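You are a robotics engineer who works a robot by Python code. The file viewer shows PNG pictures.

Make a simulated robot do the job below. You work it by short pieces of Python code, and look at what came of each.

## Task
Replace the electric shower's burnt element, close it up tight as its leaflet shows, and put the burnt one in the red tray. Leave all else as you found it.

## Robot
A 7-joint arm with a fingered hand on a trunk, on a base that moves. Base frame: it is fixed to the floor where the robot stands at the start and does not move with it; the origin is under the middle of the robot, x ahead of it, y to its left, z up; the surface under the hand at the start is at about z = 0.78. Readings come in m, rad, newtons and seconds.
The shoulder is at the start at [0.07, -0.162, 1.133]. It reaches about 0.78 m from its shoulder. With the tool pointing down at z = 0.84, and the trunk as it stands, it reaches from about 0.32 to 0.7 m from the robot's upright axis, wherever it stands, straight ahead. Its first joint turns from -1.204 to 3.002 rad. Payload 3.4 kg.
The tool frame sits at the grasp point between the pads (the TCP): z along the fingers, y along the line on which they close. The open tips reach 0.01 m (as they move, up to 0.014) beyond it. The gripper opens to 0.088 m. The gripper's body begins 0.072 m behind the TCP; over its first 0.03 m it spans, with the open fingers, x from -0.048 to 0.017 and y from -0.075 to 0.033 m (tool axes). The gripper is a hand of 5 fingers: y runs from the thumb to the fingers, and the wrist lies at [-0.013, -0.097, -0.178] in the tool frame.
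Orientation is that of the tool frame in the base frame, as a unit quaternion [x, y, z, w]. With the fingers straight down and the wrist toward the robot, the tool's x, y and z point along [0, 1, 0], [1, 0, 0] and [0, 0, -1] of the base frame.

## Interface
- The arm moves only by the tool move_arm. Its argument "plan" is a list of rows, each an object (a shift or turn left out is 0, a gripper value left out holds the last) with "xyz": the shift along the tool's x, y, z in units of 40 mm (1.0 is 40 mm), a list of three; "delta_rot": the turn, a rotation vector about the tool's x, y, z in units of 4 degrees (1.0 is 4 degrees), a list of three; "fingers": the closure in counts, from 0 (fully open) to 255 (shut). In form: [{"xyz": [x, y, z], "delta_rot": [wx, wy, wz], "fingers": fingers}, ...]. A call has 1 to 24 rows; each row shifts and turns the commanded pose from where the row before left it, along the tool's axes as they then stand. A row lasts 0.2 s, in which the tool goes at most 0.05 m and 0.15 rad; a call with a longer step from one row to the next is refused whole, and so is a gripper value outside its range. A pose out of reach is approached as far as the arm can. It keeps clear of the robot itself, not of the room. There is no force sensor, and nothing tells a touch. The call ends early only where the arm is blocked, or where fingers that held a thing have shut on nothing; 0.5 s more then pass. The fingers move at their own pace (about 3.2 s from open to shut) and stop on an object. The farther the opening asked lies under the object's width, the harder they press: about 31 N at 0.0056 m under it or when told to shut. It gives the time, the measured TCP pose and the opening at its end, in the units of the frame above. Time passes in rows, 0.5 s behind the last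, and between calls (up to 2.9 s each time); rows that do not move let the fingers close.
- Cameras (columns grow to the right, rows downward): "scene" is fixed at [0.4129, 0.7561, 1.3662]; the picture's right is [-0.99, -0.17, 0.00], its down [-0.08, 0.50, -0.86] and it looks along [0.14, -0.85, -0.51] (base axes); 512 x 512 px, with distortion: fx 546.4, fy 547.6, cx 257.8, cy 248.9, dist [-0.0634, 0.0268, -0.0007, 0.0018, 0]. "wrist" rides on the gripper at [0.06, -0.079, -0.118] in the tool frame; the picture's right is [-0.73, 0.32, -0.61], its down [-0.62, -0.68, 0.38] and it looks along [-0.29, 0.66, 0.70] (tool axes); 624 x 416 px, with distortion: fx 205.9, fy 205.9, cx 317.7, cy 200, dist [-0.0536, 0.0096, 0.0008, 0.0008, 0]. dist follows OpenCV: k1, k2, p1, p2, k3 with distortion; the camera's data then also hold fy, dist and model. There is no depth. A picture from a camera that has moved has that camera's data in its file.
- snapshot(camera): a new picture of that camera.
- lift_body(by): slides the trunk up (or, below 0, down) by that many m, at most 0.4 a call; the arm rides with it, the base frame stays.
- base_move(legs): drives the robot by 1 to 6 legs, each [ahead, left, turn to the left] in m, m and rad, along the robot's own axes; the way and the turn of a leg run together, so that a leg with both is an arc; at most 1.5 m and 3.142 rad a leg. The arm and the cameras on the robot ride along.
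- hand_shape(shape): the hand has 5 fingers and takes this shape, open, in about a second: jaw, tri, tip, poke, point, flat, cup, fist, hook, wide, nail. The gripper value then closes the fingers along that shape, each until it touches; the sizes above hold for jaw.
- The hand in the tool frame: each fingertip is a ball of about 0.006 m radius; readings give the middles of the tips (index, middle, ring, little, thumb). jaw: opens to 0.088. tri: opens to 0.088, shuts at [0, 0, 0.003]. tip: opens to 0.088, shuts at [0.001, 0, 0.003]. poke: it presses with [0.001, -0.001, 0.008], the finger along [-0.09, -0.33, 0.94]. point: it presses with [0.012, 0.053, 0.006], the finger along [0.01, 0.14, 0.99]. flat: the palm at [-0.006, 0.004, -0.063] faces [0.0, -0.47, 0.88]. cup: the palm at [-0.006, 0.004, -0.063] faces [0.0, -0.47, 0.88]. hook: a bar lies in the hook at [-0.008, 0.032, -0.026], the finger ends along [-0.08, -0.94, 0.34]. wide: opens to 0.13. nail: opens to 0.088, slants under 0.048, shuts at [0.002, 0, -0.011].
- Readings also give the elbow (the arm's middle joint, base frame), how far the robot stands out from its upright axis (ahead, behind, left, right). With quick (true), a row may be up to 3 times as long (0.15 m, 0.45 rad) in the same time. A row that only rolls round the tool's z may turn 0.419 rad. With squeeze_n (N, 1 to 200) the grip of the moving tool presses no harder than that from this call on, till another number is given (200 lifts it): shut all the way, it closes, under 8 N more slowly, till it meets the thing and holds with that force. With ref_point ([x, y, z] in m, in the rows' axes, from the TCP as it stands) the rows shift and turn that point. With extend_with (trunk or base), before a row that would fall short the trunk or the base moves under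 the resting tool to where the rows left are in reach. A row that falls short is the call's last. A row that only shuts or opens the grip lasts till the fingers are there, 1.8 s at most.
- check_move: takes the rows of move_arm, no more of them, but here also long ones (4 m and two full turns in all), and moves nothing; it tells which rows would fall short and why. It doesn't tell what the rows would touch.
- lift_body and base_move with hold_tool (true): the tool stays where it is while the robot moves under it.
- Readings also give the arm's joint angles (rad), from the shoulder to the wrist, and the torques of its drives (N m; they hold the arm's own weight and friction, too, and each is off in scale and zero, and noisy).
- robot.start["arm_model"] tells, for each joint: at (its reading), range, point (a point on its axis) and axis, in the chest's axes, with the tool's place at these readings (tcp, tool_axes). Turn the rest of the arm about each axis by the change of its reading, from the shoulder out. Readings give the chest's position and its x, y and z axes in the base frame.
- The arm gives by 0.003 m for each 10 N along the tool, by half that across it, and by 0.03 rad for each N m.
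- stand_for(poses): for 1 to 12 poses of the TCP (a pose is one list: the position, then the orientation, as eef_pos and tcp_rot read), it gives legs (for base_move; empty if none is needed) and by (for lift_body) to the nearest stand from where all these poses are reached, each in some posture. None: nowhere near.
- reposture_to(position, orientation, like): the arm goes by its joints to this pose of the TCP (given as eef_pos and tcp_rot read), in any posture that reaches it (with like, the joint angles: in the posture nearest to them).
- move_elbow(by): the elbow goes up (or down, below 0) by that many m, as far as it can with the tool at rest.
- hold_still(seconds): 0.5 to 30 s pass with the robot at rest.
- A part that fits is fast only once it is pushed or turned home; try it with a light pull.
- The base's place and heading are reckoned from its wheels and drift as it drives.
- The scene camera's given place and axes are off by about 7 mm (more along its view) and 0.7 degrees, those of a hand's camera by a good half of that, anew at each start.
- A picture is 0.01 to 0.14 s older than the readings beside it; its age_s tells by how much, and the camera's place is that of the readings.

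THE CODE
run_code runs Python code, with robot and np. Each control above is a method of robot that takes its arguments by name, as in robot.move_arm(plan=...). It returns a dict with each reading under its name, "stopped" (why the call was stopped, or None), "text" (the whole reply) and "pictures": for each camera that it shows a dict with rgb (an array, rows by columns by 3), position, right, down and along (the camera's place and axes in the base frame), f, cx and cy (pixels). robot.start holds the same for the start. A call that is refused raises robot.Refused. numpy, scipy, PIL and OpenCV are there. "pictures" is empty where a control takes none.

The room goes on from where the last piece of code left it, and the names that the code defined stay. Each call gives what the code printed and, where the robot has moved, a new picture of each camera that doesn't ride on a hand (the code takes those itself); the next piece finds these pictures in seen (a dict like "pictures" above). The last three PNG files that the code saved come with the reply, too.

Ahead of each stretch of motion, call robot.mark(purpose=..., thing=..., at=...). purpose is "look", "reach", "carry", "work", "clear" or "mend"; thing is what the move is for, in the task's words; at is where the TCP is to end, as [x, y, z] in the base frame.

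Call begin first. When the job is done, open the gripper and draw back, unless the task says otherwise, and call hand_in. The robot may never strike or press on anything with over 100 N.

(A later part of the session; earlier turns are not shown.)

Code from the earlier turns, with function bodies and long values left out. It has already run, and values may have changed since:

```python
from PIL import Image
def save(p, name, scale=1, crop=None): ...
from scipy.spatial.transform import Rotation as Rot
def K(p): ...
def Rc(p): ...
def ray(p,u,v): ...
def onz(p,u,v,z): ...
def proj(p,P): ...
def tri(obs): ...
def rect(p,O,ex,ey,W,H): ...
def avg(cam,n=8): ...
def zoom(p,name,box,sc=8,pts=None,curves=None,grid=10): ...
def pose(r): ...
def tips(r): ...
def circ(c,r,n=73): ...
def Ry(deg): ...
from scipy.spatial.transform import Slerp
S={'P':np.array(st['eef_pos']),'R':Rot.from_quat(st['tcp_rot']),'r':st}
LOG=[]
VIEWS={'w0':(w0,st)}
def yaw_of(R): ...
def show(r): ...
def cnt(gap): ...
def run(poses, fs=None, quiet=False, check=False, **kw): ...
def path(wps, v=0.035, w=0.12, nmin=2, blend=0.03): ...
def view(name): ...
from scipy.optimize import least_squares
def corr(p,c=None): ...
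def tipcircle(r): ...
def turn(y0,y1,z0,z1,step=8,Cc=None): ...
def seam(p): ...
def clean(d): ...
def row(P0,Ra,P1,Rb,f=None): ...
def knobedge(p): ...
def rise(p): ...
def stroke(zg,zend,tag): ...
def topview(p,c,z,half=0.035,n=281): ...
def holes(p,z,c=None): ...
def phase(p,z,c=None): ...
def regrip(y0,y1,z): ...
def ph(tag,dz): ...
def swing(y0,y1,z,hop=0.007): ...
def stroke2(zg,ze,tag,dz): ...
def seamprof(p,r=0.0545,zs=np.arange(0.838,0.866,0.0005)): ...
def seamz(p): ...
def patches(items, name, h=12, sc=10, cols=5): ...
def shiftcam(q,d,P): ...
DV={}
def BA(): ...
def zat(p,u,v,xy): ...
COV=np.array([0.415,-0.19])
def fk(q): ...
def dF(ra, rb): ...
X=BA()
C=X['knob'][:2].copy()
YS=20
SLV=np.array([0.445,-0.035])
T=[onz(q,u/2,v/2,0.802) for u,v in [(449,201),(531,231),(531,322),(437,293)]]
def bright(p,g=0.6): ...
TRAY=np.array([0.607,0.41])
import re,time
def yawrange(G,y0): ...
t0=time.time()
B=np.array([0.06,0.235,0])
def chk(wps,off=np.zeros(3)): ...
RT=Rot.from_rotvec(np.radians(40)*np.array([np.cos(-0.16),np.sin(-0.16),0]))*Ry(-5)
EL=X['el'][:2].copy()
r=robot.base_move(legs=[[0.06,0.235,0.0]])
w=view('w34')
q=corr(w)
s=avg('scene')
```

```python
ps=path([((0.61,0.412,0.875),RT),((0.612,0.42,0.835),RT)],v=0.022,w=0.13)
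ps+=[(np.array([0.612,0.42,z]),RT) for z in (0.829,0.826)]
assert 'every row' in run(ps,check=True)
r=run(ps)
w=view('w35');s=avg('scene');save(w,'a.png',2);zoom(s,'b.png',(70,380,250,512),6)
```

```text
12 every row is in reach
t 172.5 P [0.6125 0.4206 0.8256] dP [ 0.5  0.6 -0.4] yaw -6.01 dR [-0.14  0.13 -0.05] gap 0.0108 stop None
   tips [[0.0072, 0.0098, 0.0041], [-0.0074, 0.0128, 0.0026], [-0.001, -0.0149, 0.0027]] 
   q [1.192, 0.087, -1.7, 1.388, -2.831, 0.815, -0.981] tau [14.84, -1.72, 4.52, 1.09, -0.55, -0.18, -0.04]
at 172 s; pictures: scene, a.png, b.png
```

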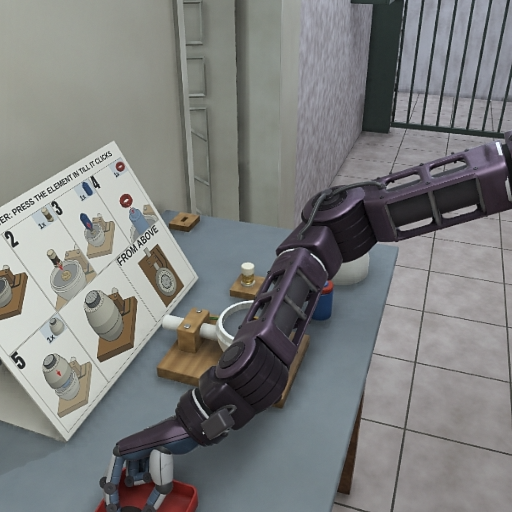

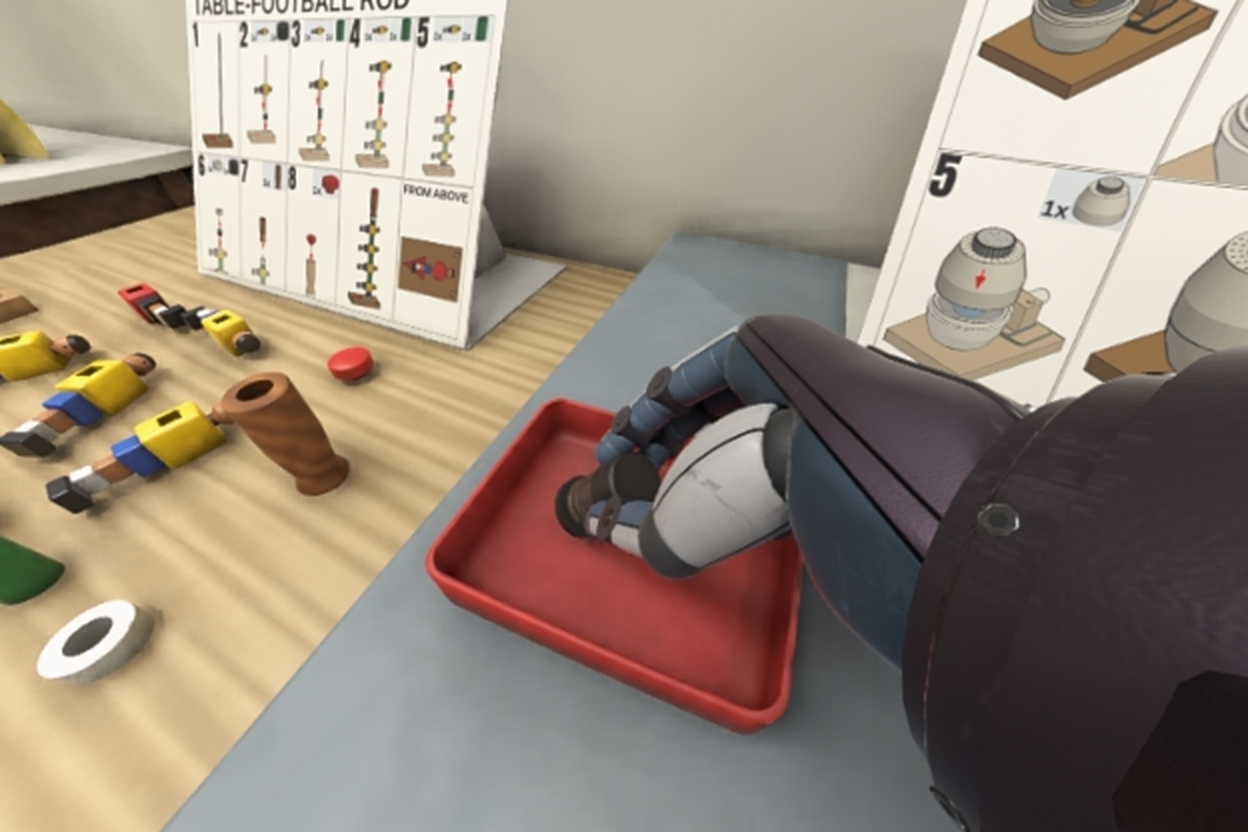

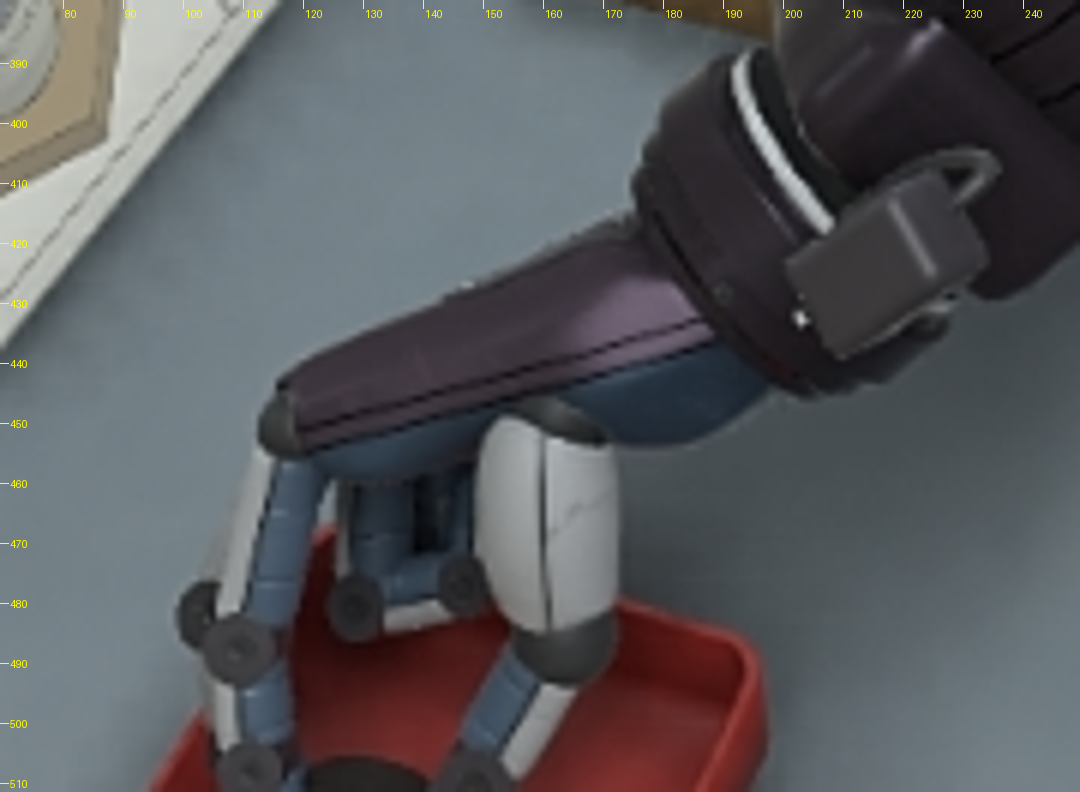

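```python
robot.mark(purpose='clear',thing='burnt element',at=[0.612,0.42,0.826])
r=run([(S['P'],S['R'])],cnt(0.044))
w=view('w36');zoom(w,'a.png',(190,160,430,380),4)
```

```text
t 173.8 P [0.6126 0.4205 0.8258] dP [ 0.6  0.5 -0.2] yaw -6.00 dR [-0.12 -0.06 -0.03] gap 0.0437 stop None
   tips [[0.0067, 0.0288, 0.0033], [-0.0069, 0.0273, 0.0037], [-0.0001, -0.0295, 0.0019]] 
   q [1.192, 0.087, -1.7, 1.389, -2.831, 0.815, -0.981] tau [15.37, -2.17, 4.46, 0.78, -0.53, -0.16, -0.06]
at 174 s; pictures: scene, a.png
```

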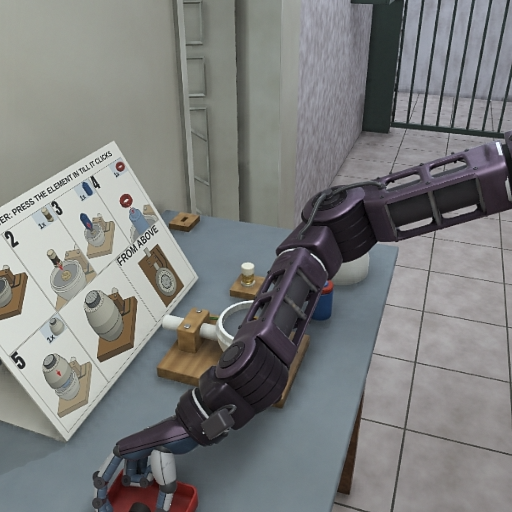

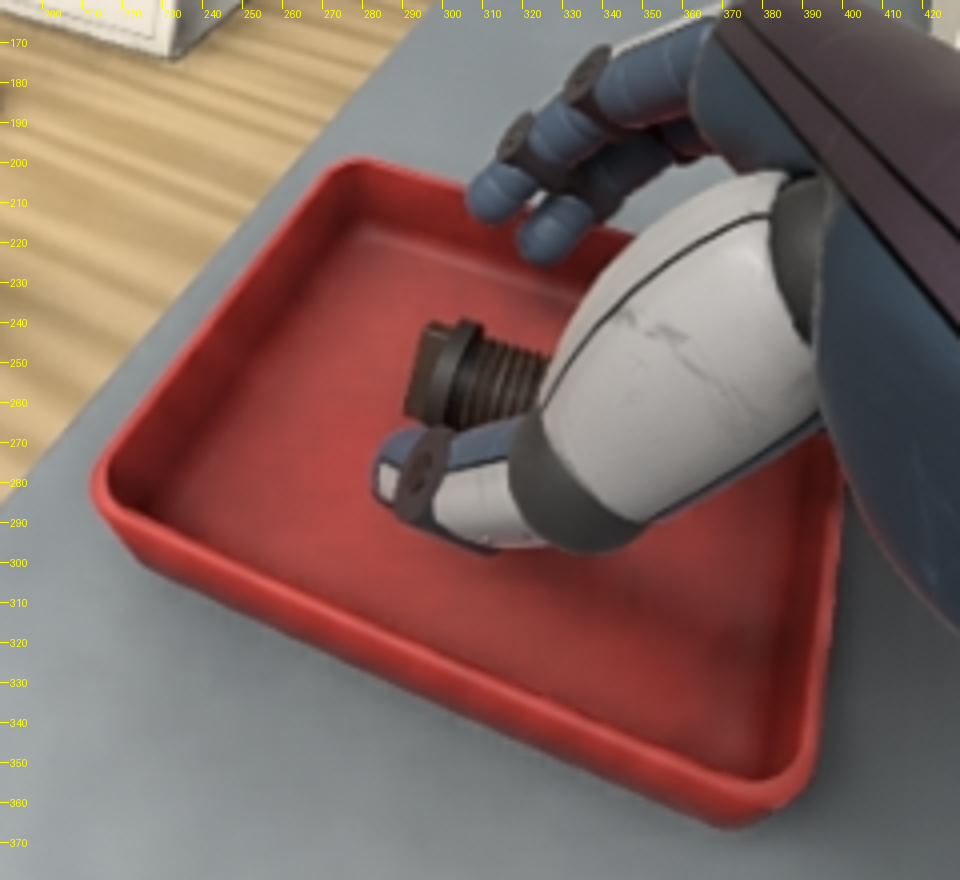

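```python
for ye in (20,10,0):
    chk([((0.605,0.39,0.89),RT),((0.56,0.12,0.95),Ry(ye)),((*EL,0.91),Ry(ye)),((*EL,0.826),Ry(ye)),((*EL,0.826),Ry(ye+8))])
for YE in (20,12,5,0):
    t=robot.check_move(plan=[row(S['P'],S['R'],(0.56,0.12,0.95),Ry(YE)),row((0.56,0.12,0.95),Ry(YE),(*EL,0.826),Ry(YE+8))])['text']
    if 'every row' in t: break
print(YE)
robot.mark(purpose='reach',thing='new element',at=[*EL,0.827])
RM=Slerp([0,1],Rot.concatenate([RT,Ry(YE)]))(0.15)
ps=path([((0.607,0.395,0.90),RM),((0.565,0.12,0.945),Ry(YE)),((*EL,0.92),Ry(YE)),((*EL,0.862),Ry(YE))],v=0.036,blend=0.025)
assert 'every row' in run(ps,check=True)
r=run(ps,cnt(0.042))
w=view('w37');q=corr(w);s=avg('scene');s37=s
ce=[circ([*EL,0.8324],0.0115),circ([*EL,0.8184],0.0115),circ([*EL,0.7945],0.0125)]
zoom(q,'a.png',(220,200,340,310),8,curves=[proj(q,c) for c in ce],pts=proj(q,[X[k] for k in ('hFL','hFR','hNL','hNR')]))
zoom(q,'b.png',(0,0,624,416),2,pts=proj(q,[X[k] for k in ('bNR','bFR','lBR','scR','scL','lTR')]),grid=50)
zoom(corr(s),'c.png',(205,215,295,305),10,curves=[proj(corr(s),c) for c in ce],pts=proj(corr(s),tips(r)))
```

```text
would fall short: row 5 (row 5: joint 7 at its end (1 is at the shoulder); short by 0.001 m and 0.07 rad; another posture of the arm reaches the last pose; with extend_with the robot looks for a place from which the rows are in reach)
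every row is in reach
every row is in reach
12
19 every row is in reach
t 178.0 P [ 0.5789 -0.0871  0.8634] dP [-1.5799 -0.5387  1.4   ] yaw 11.77 dR [ 0.27 -0.22 -0.23] gap 0.0427 stop None
   tips [[0.0066, 0.0269, 0.0038], [-0.0068, 0.0275, 0.0032], [0.0002, -0.0274, 0.0012]] 
   q [1.735, 1.213, -2.108, 1.756, -1.937, 0.588, -2.587] tau [10.41, -2.18, 4.98, -0.21, -0.31, -0.34, 0.02]
at 178 s; pictures: scene, a.png, b.png, c.png
```

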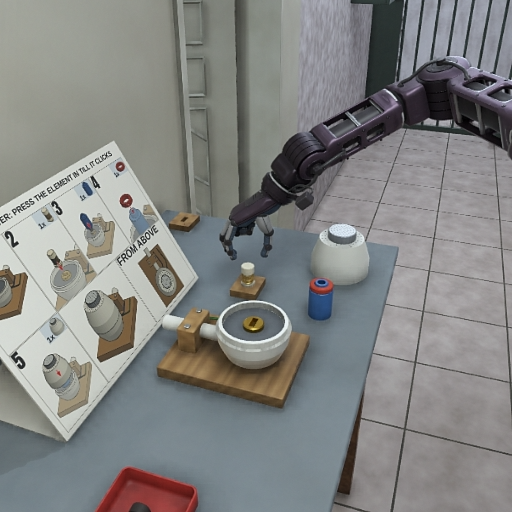

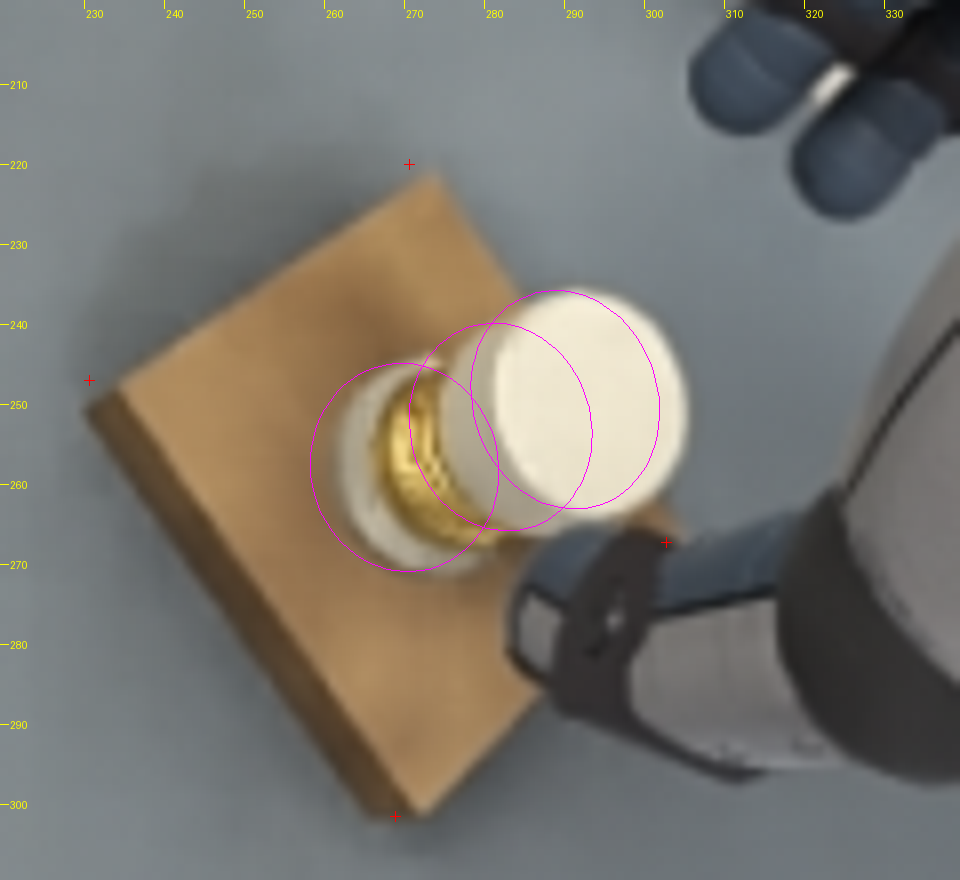

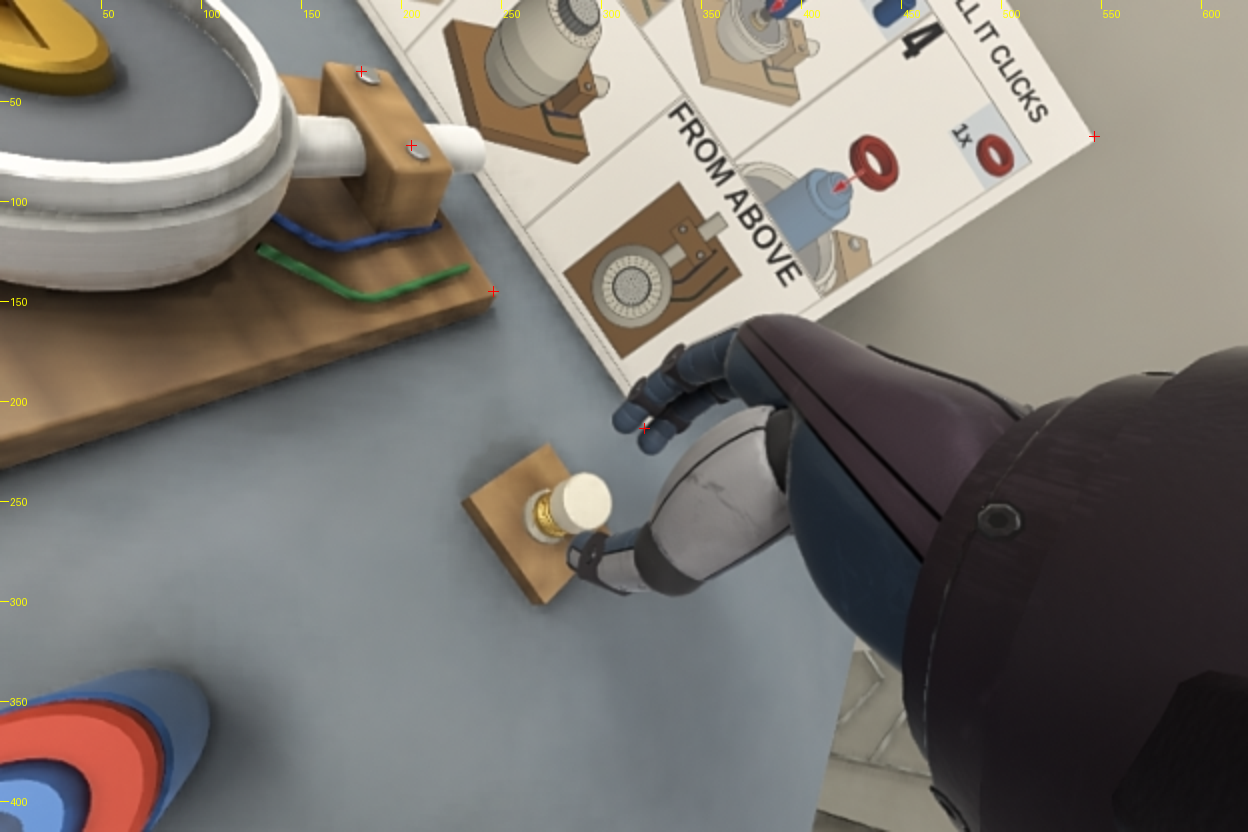

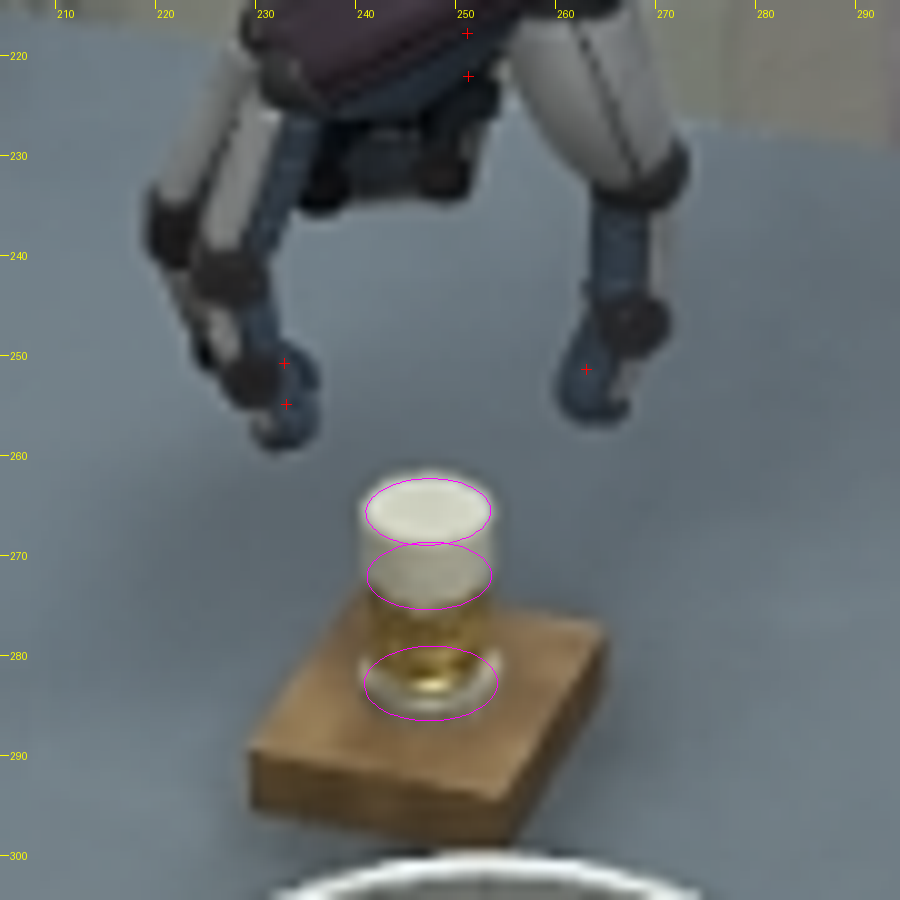

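```python
def pnp(name,obs):
    p,r=VIEWS[name];q=corr(p);P,R=pose(r)
    Xs=np.array([o[0] for o in obs]);U=np.array([o[1] for o in obs]);sg=np.array([o[2] if len(o)>2 else 0.4 for o in obs])[:,None]
    f=lambda d:np.r_[((proj(shiftcam(q,d,P),Xs)-U)/sg).ravel(),d[:3]/[0.003,0.003,0.001],d[3:]/[0.003,0.003,0.005]]
    so=least_squares(f,np.zeros(6),x_scale=0.001);d=so.x;DV[name]=d
    Pt=P+d[:3];Rt=Rot.from_rotvec(d[3:])*R
    print('pnp',name,'d mm',(d[:3]*1000).round(1),'deg',np.degrees(d[3:]).round(2),'true-cmd mm',((Pt-S['P'])*1000).round(1),'yaw %.2f'%yaw_of(Rt),'rms %.2f'%np.sqrt(np.mean(so.fun[:-6]**2)))
    return shiftcam(q,d,P),Pt,Rt
q,Pt,Rt=pnp('w37',[(X['hFL'],(274,220.6)),(X['hNL'],(234.1,247.6)),(X['hNR'],(272.5,301.75)),(X['el'],proj(corr(w),X['el'])[0]+[3.25,0.7],0.25),(X['scR'],(208.5,75),0.8),(X['scL'],(183.5,37.5),0.8),(X['lTR'],(547.5,69),0.8),(X['bFR'],(248,146),0.8)])
OFF=Pt-S['P']
G=np.array([*EL,X['el'][2]-0.0045])-OFF+Ry(YE).apply([0,0.0005,0]);print(G)
robot.mark(purpose='reach',thing='new element',at=G.tolist())
r=run(path([(G,Ry(YE))],v=0.016),cnt(0.032))
w=view('w38');s=avg('scene');s38=s
def toolcam(p,r):
    # the wrist camera in tool axes
    q=corr(p);P,R=pose(r);o=dict(q);o['position']=R.inv().apply(q['position']-P)
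    for a in ('right','down','along'): o[a]=R.inv().apply(q[a])
    return o
tc=[toolcam(*VIEWS[k]) for k in VIEWS];TC=dict(tc[0])
for a in ('position','right','down','along'): TC[a]=np.mean([t[a] for t in tc],0)
print(TC['position'],np.std([t['position'] for t in tc],0))
ct=[circ([0,-0.0005,-0.0045],0.0115),circ([0,-0.0005,0.0095],0.0115),circ([0,-0.0005,0.034],0.0125)]
zoom(w,'a.png',(240,180,360,290),8,curves=[proj(TC,c) for c in ct])
zoom(s,'b.png',(205,215,295,305),10)
```

```text
pnp w37 d mm [-1.8  2.5 -0.1] deg [ 0.06  0.05 -0.1 ] true-cmd mm [-3.4  2.   1.3] yaw 11.66 rms 0.54
[ 0.5844 -0.0885  0.8266]
t 179.3 P [ 0.5835 -0.0875  0.8272] dP [-0.8678  0.9596  0.5616] yaw 11.77 dR [ 0.27 -0.22 -0.23] gap 0.0287 stop None
   tips [[0.0074, 0.0212, 0.0041], [-0.007, 0.0217, 0.0034], [0.0003, -0.0215, 0.0032]] 
   q [1.63, 1.168, -2.11, 1.688, -2.011, 0.497, -2.529] tau [11.04, -1.23, 4.86, -0.28, -0.26, -0.27, 0.02]
[ 0.0587 -0.0778 -0.1189] [0.0009 0.0009 0.0009]
at 179 s; pictures: scene, a.png, b.png
```

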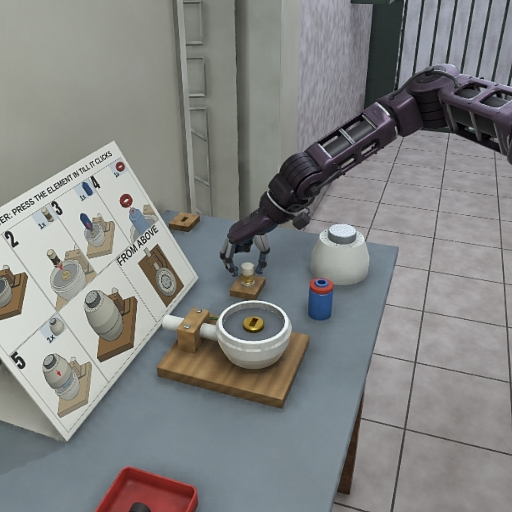

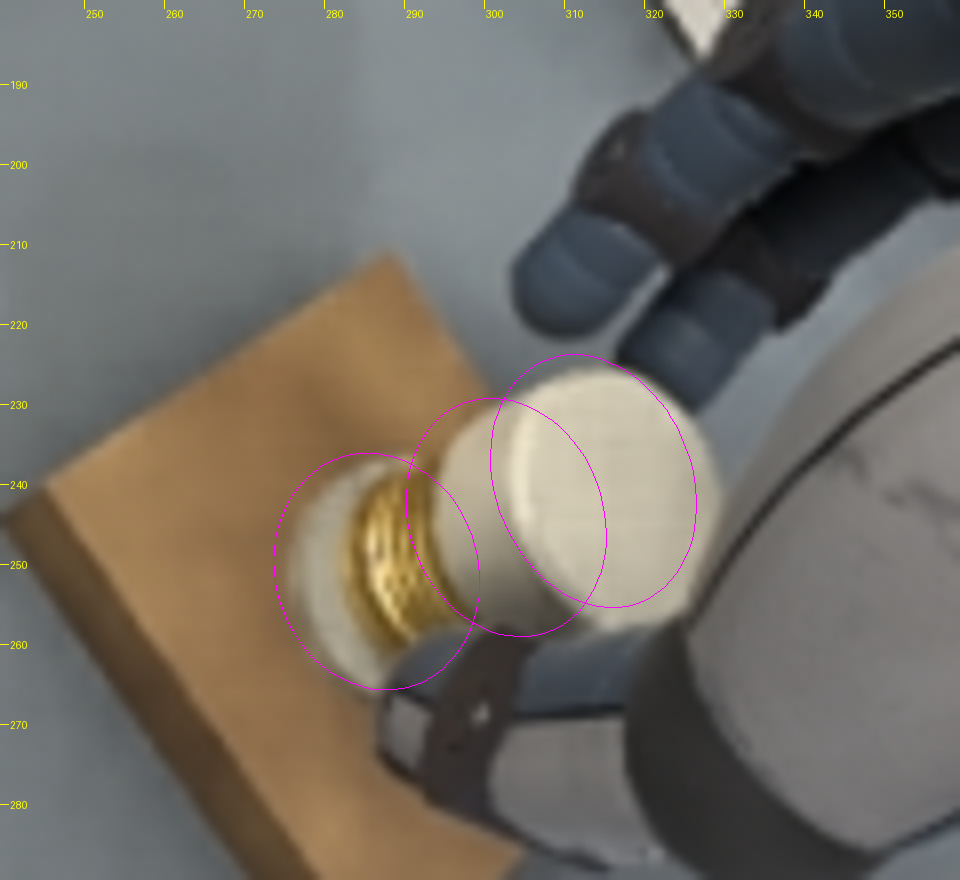

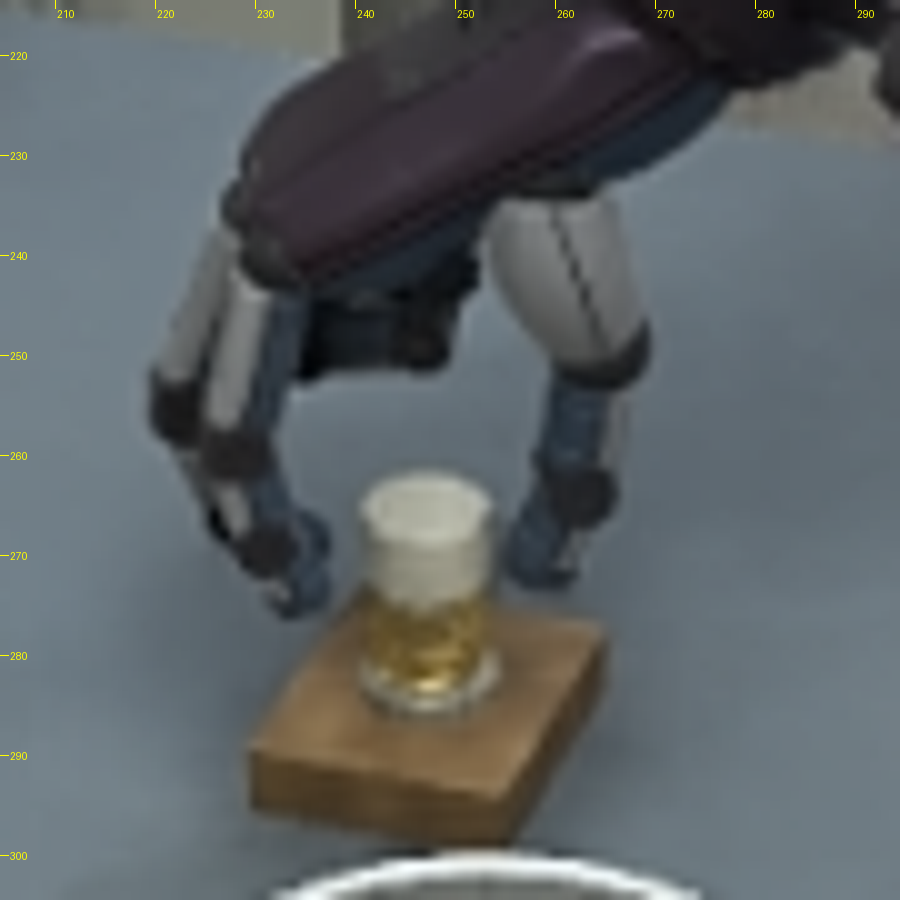

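```python
def campose(p):
    # TCP pose implied by a wrist picture's camera data
    q=corr(p);Mt=Rc(TC);R=Rot.from_matrix(Rc(q)@np.linalg.inv(Mt));return q['position']-R.apply(TC['position']),R
for k in ['w24','w25','w26','w30','w31','w32','w33','w37','w38']:
    p,r_=VIEWS[k];cmd=[l[0] for l in LOG if l[2] is r_][0]
    print(k,((campose(p)[0]-cmd)*1000).round(1),((pose(r_)[0]-cmd)*1000).round(1),round(yaw_of(campose(p)[1]),2))
q=shiftcam(corr(w),DV['w37'],pose(S['r'])[0])
ns=['hFL','hNL','hNR','bFR','scR','lTR']
items=[(n,w,proj(q,X[n])[0]) for n in ns];patches(items,'a.png',cols=6)
for it in items: print(it[0],it[2].round(1))
zoom(q,'b.png',(240,180,360,290),8,curves=[proj(q,c) for c in ce])
Pc,Rc_=campose(w);print('el in tool',Rc_.inv().apply(X['el']-(Pc+DV['w37'][:3])))
```

```text
w24 [2.3 0.7 1. ] [0.2 0.7 1.9] 19.9
w25 [ 2.8 -0.   0.5] [1.8 1.3 0.4] 19.72
w26 [1.7 2.  1.3] [1.3 0.4 0.3] 19.81
w30 [-0.2  0.   0.1] [-1.3 -0.4  0.1] 19.94
w31 [0.2 0.3 1.1] [0.1 1.6 0.3] 19.85
w32 [-1.1 -0.1  0.4] [ 1.1  0.8 -0.9] 19.84
w33 [ 0.8 -0.5  0.4] [ 0.5 -0.1  0.6] 19.86
w37 [-1.   0.8  1.1] [-1.6 -0.5  1.4] 11.96
w38 [-1.7  0.9 -1. ] [-0.9  1.   0.6] 11.87
hFL [288.6 208.7]
hNL [245.4 238.2]
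hNR [290.5 302.1]
bFR [259.5 124.7]
scR [215.7  33. ]
lTR [602.5  34.6]
el in tool [-0.0015 -0.0006 -0.0069]
at 179 s; pictures: a.png, b.png
```

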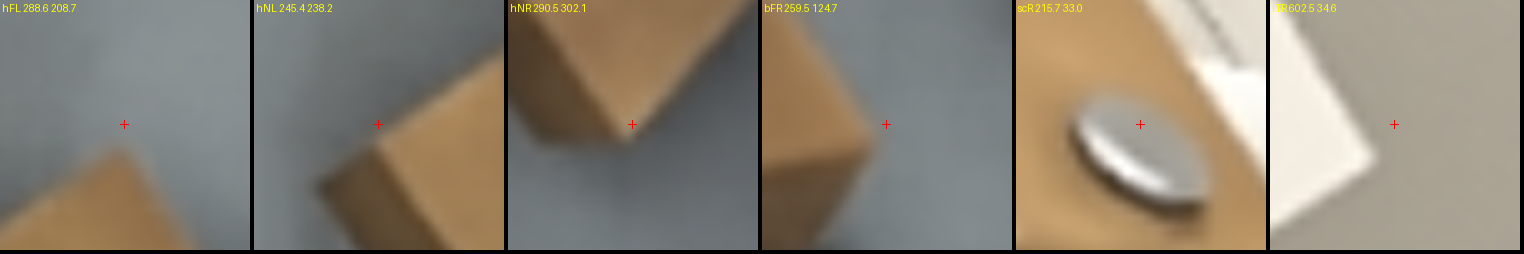

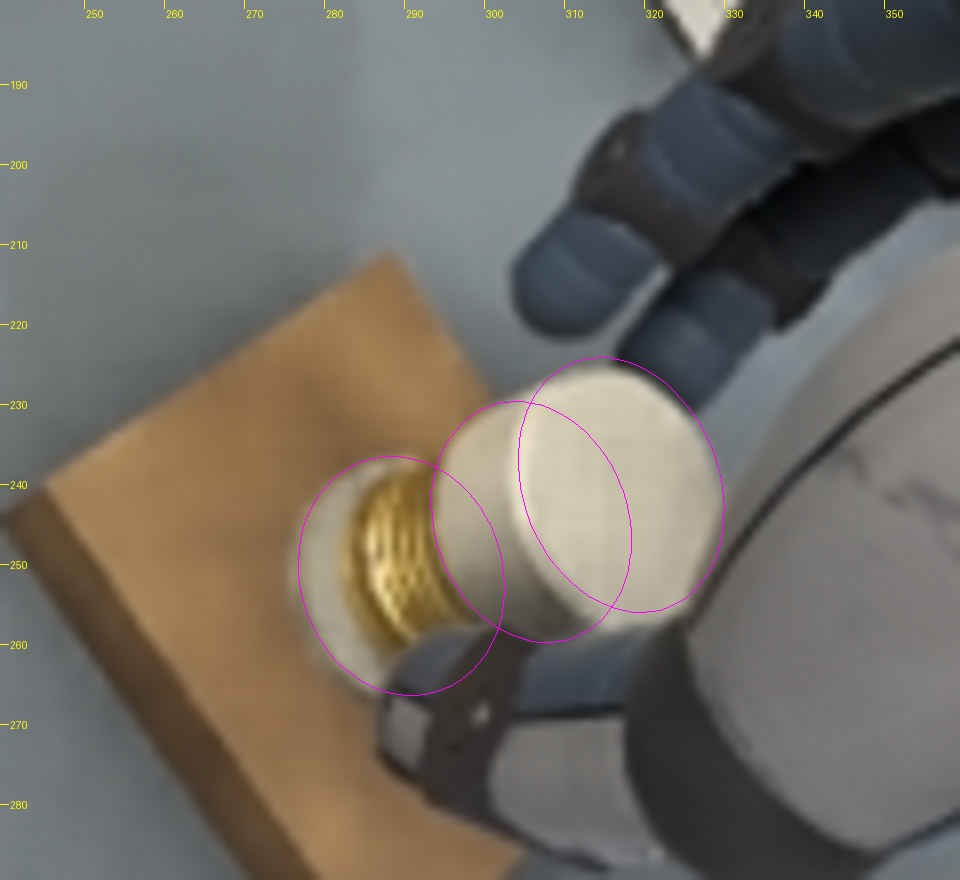

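```python
q,Pt,Rt=pnp('w38',[(X['hFL'],(288.25,210.6)),(X['hNL'],(245.1,240.1)),(X['hNR'],(290,304)),(X['el'],proj(q,X['el'])[0]+[-0.7,1.7],0.25),(X['scR'],(215.9,35.2),0.8),(X['lTR'],(601,38),1),(X['bFR'],(258.3,126.8),0.8)])
e=Rt.inv().apply(X['el']-Pt);print('el in tool',e)
dlt=Rt.apply(e-[-0.0003,-0.0008,-0.0048]);print(dlt)
assert np.linalg.norm(dlt)<0.004
G=S['P']+dlt
robot.mark(purpose='reach',thing='new element',at=G.tolist())
r=run([(G,Ry(YE)),(G,Ry(YE)),(G,Ry(YE))],[cnt(0.032),cnt(0.032),255],squeeze_n=22);print(tipcircle(r))
w=view('w39');s=avg('scene');s39=s
zoom(w,'a.png',(240,180,360,290),8,curves=[proj(TC,c) for c in ct])
zoom(corr(s),'b.png',(205,215,295,305),10,curves=[proj(corr(s),c) for c in ce])
```

```text
pnp w38 d mm [-1.   3.4  0.8] deg [ 0.06 -0.08  0.03] true-cmd mm [-1.9  4.3  1.4] yaw 11.80 rms 0.57
el in tool [-0.0019 -0.0024 -0.0044]
[-0.0013 -0.0019 -0.0004]
t 181.4 P [ 0.5827 -0.0898  0.8261] dP [-0.4077  0.5986 -0.1274] yaw 11.69 dR [ 0.27 -0.22 -0.3 ] gap 0.0135 stop None
   tips [[0.0101, 0.0119, 0.0027], [-0.0082, 0.0133, 0.0023], [-0.0012, -0.0136, 0.0009]] 
   q [1.632, 1.171, -2.112, 1.684, -2.0, 0.494, -2.541] tau [11.41, -1.79, 4.99, -0.85, -0.21, -0.4, -0.01]
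(array([0.0001, 0.0011]), np.float64(0.014745896451223222), array([ 0.5838, -0.0895,  0.8261]))
at 181 s; pictures: scene, a.png, b.png
```

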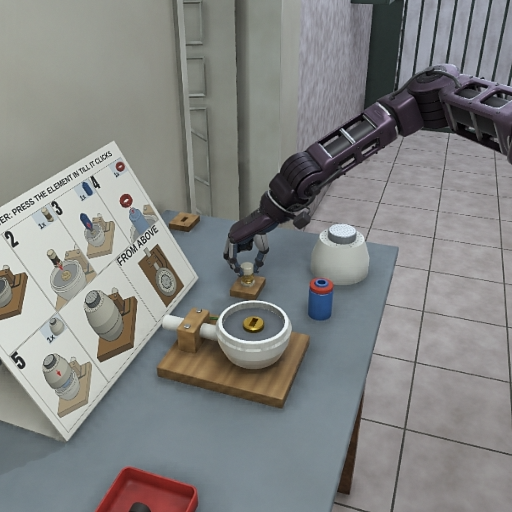

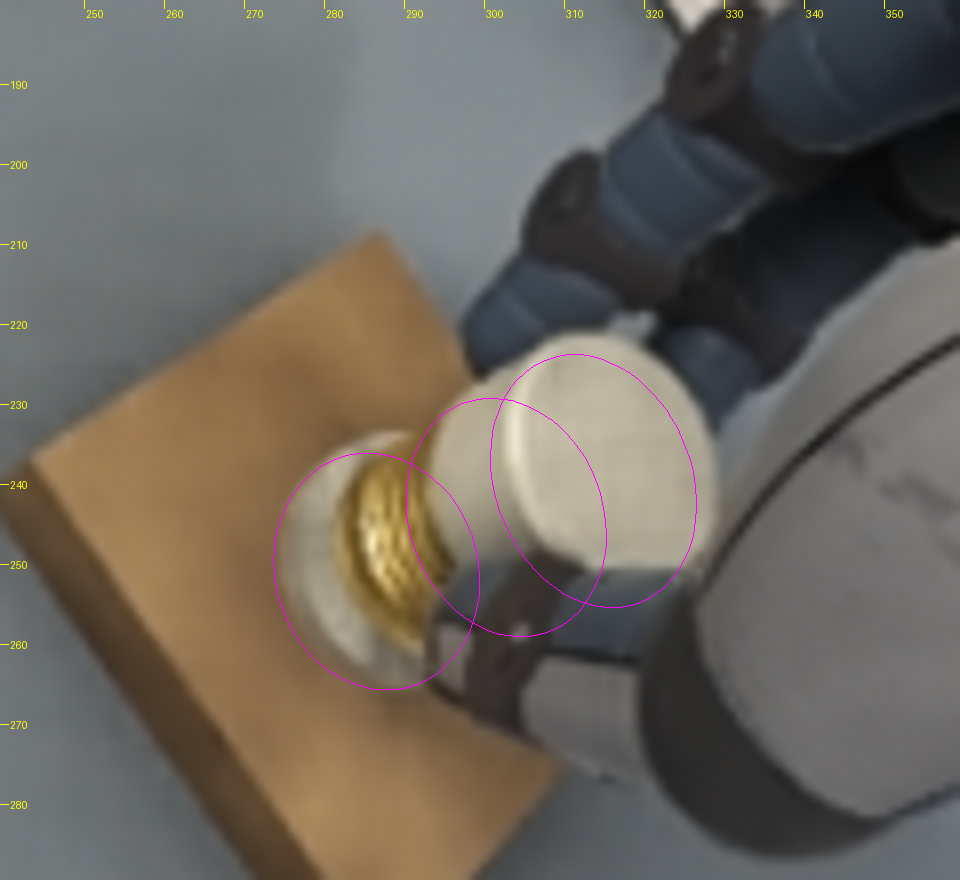

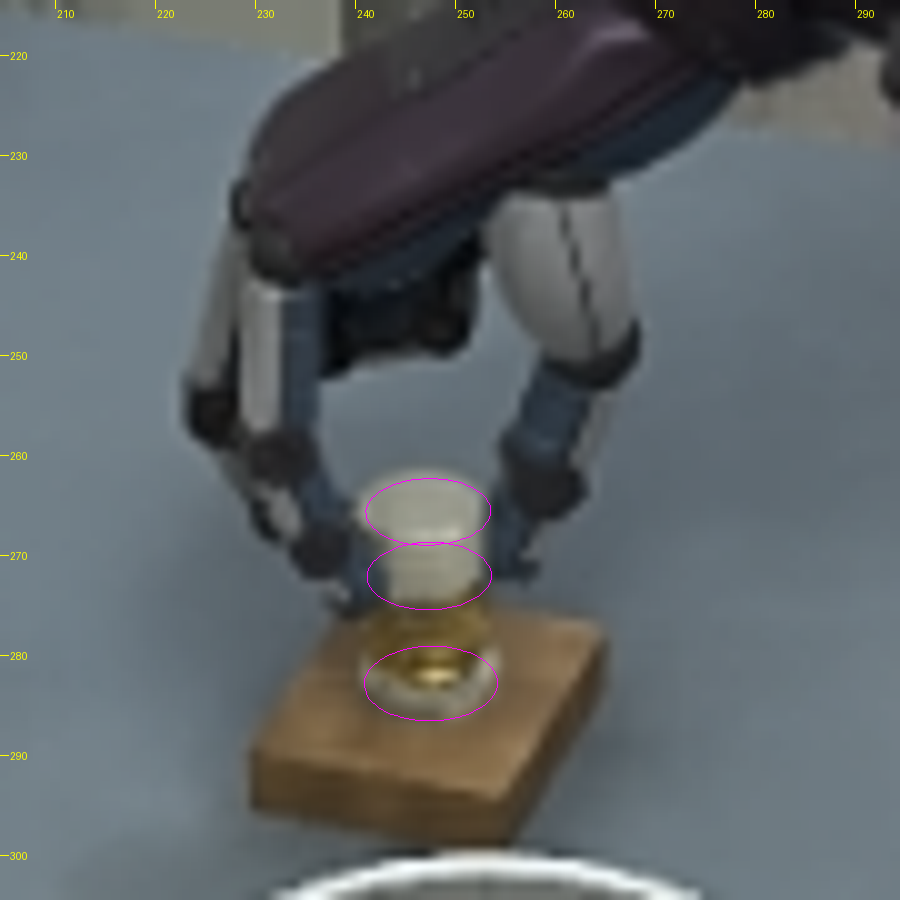

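```python
OFF=np.array([-0.002,0.003,0.001])
H=np.array([*C,0.918])-OFF
robot.mark(purpose='carry',thing='new element',at=[*H[:2],0.895])
P=S['P'].copy()
ps=[(P+[0,0,d],Ry(YE)) for d in (0.003,0.008,0.016)]
sv=dict(S);S['P'],S['R']=ps[-1]
ps+=path([((*P[:2],0.925),Ry(YE)),((*H[:2],0.955),Ry(YE)),(H,Ry(YE))],v=0.025,blend=0.02)
S.update(sv)
assert 'every row' in run(ps,check=True)
r=run(ps)
w=view('w40');s=avg('scene');s40=s;q=corr(w)
zoom(q,'a.png',(230,200,340,295),10,curves=[proj(q,circ([*C,0.8585],0.0155))])
zoom(corr(s),'b.png',(215,255,290,345),12)
save(w,'c.png',2)
```

```text
18 every row is in reach
t 185.4 P [0.5341 0.1125 0.9176] dP [-0.5233  1.9243  0.6   ] yaw 11.70 dR [ 0.02 -0.16 -0.3 ] gap 0.0135 stop None
   tips [[0.0068, 0.0121, 0.0033], [-0.0064, 0.0136, 0.003], [-0.002, -0.0144, 0.0021]] 
   q [1.791, 0.871, -1.997, 2.206, -2.274, 1.061, -1.77] tau [11.97, -1.99, 4.72, -0.6, -0.6, -0.12, 0.04]
at 185 s; pictures: scene, a.png, b.png, c.png
```

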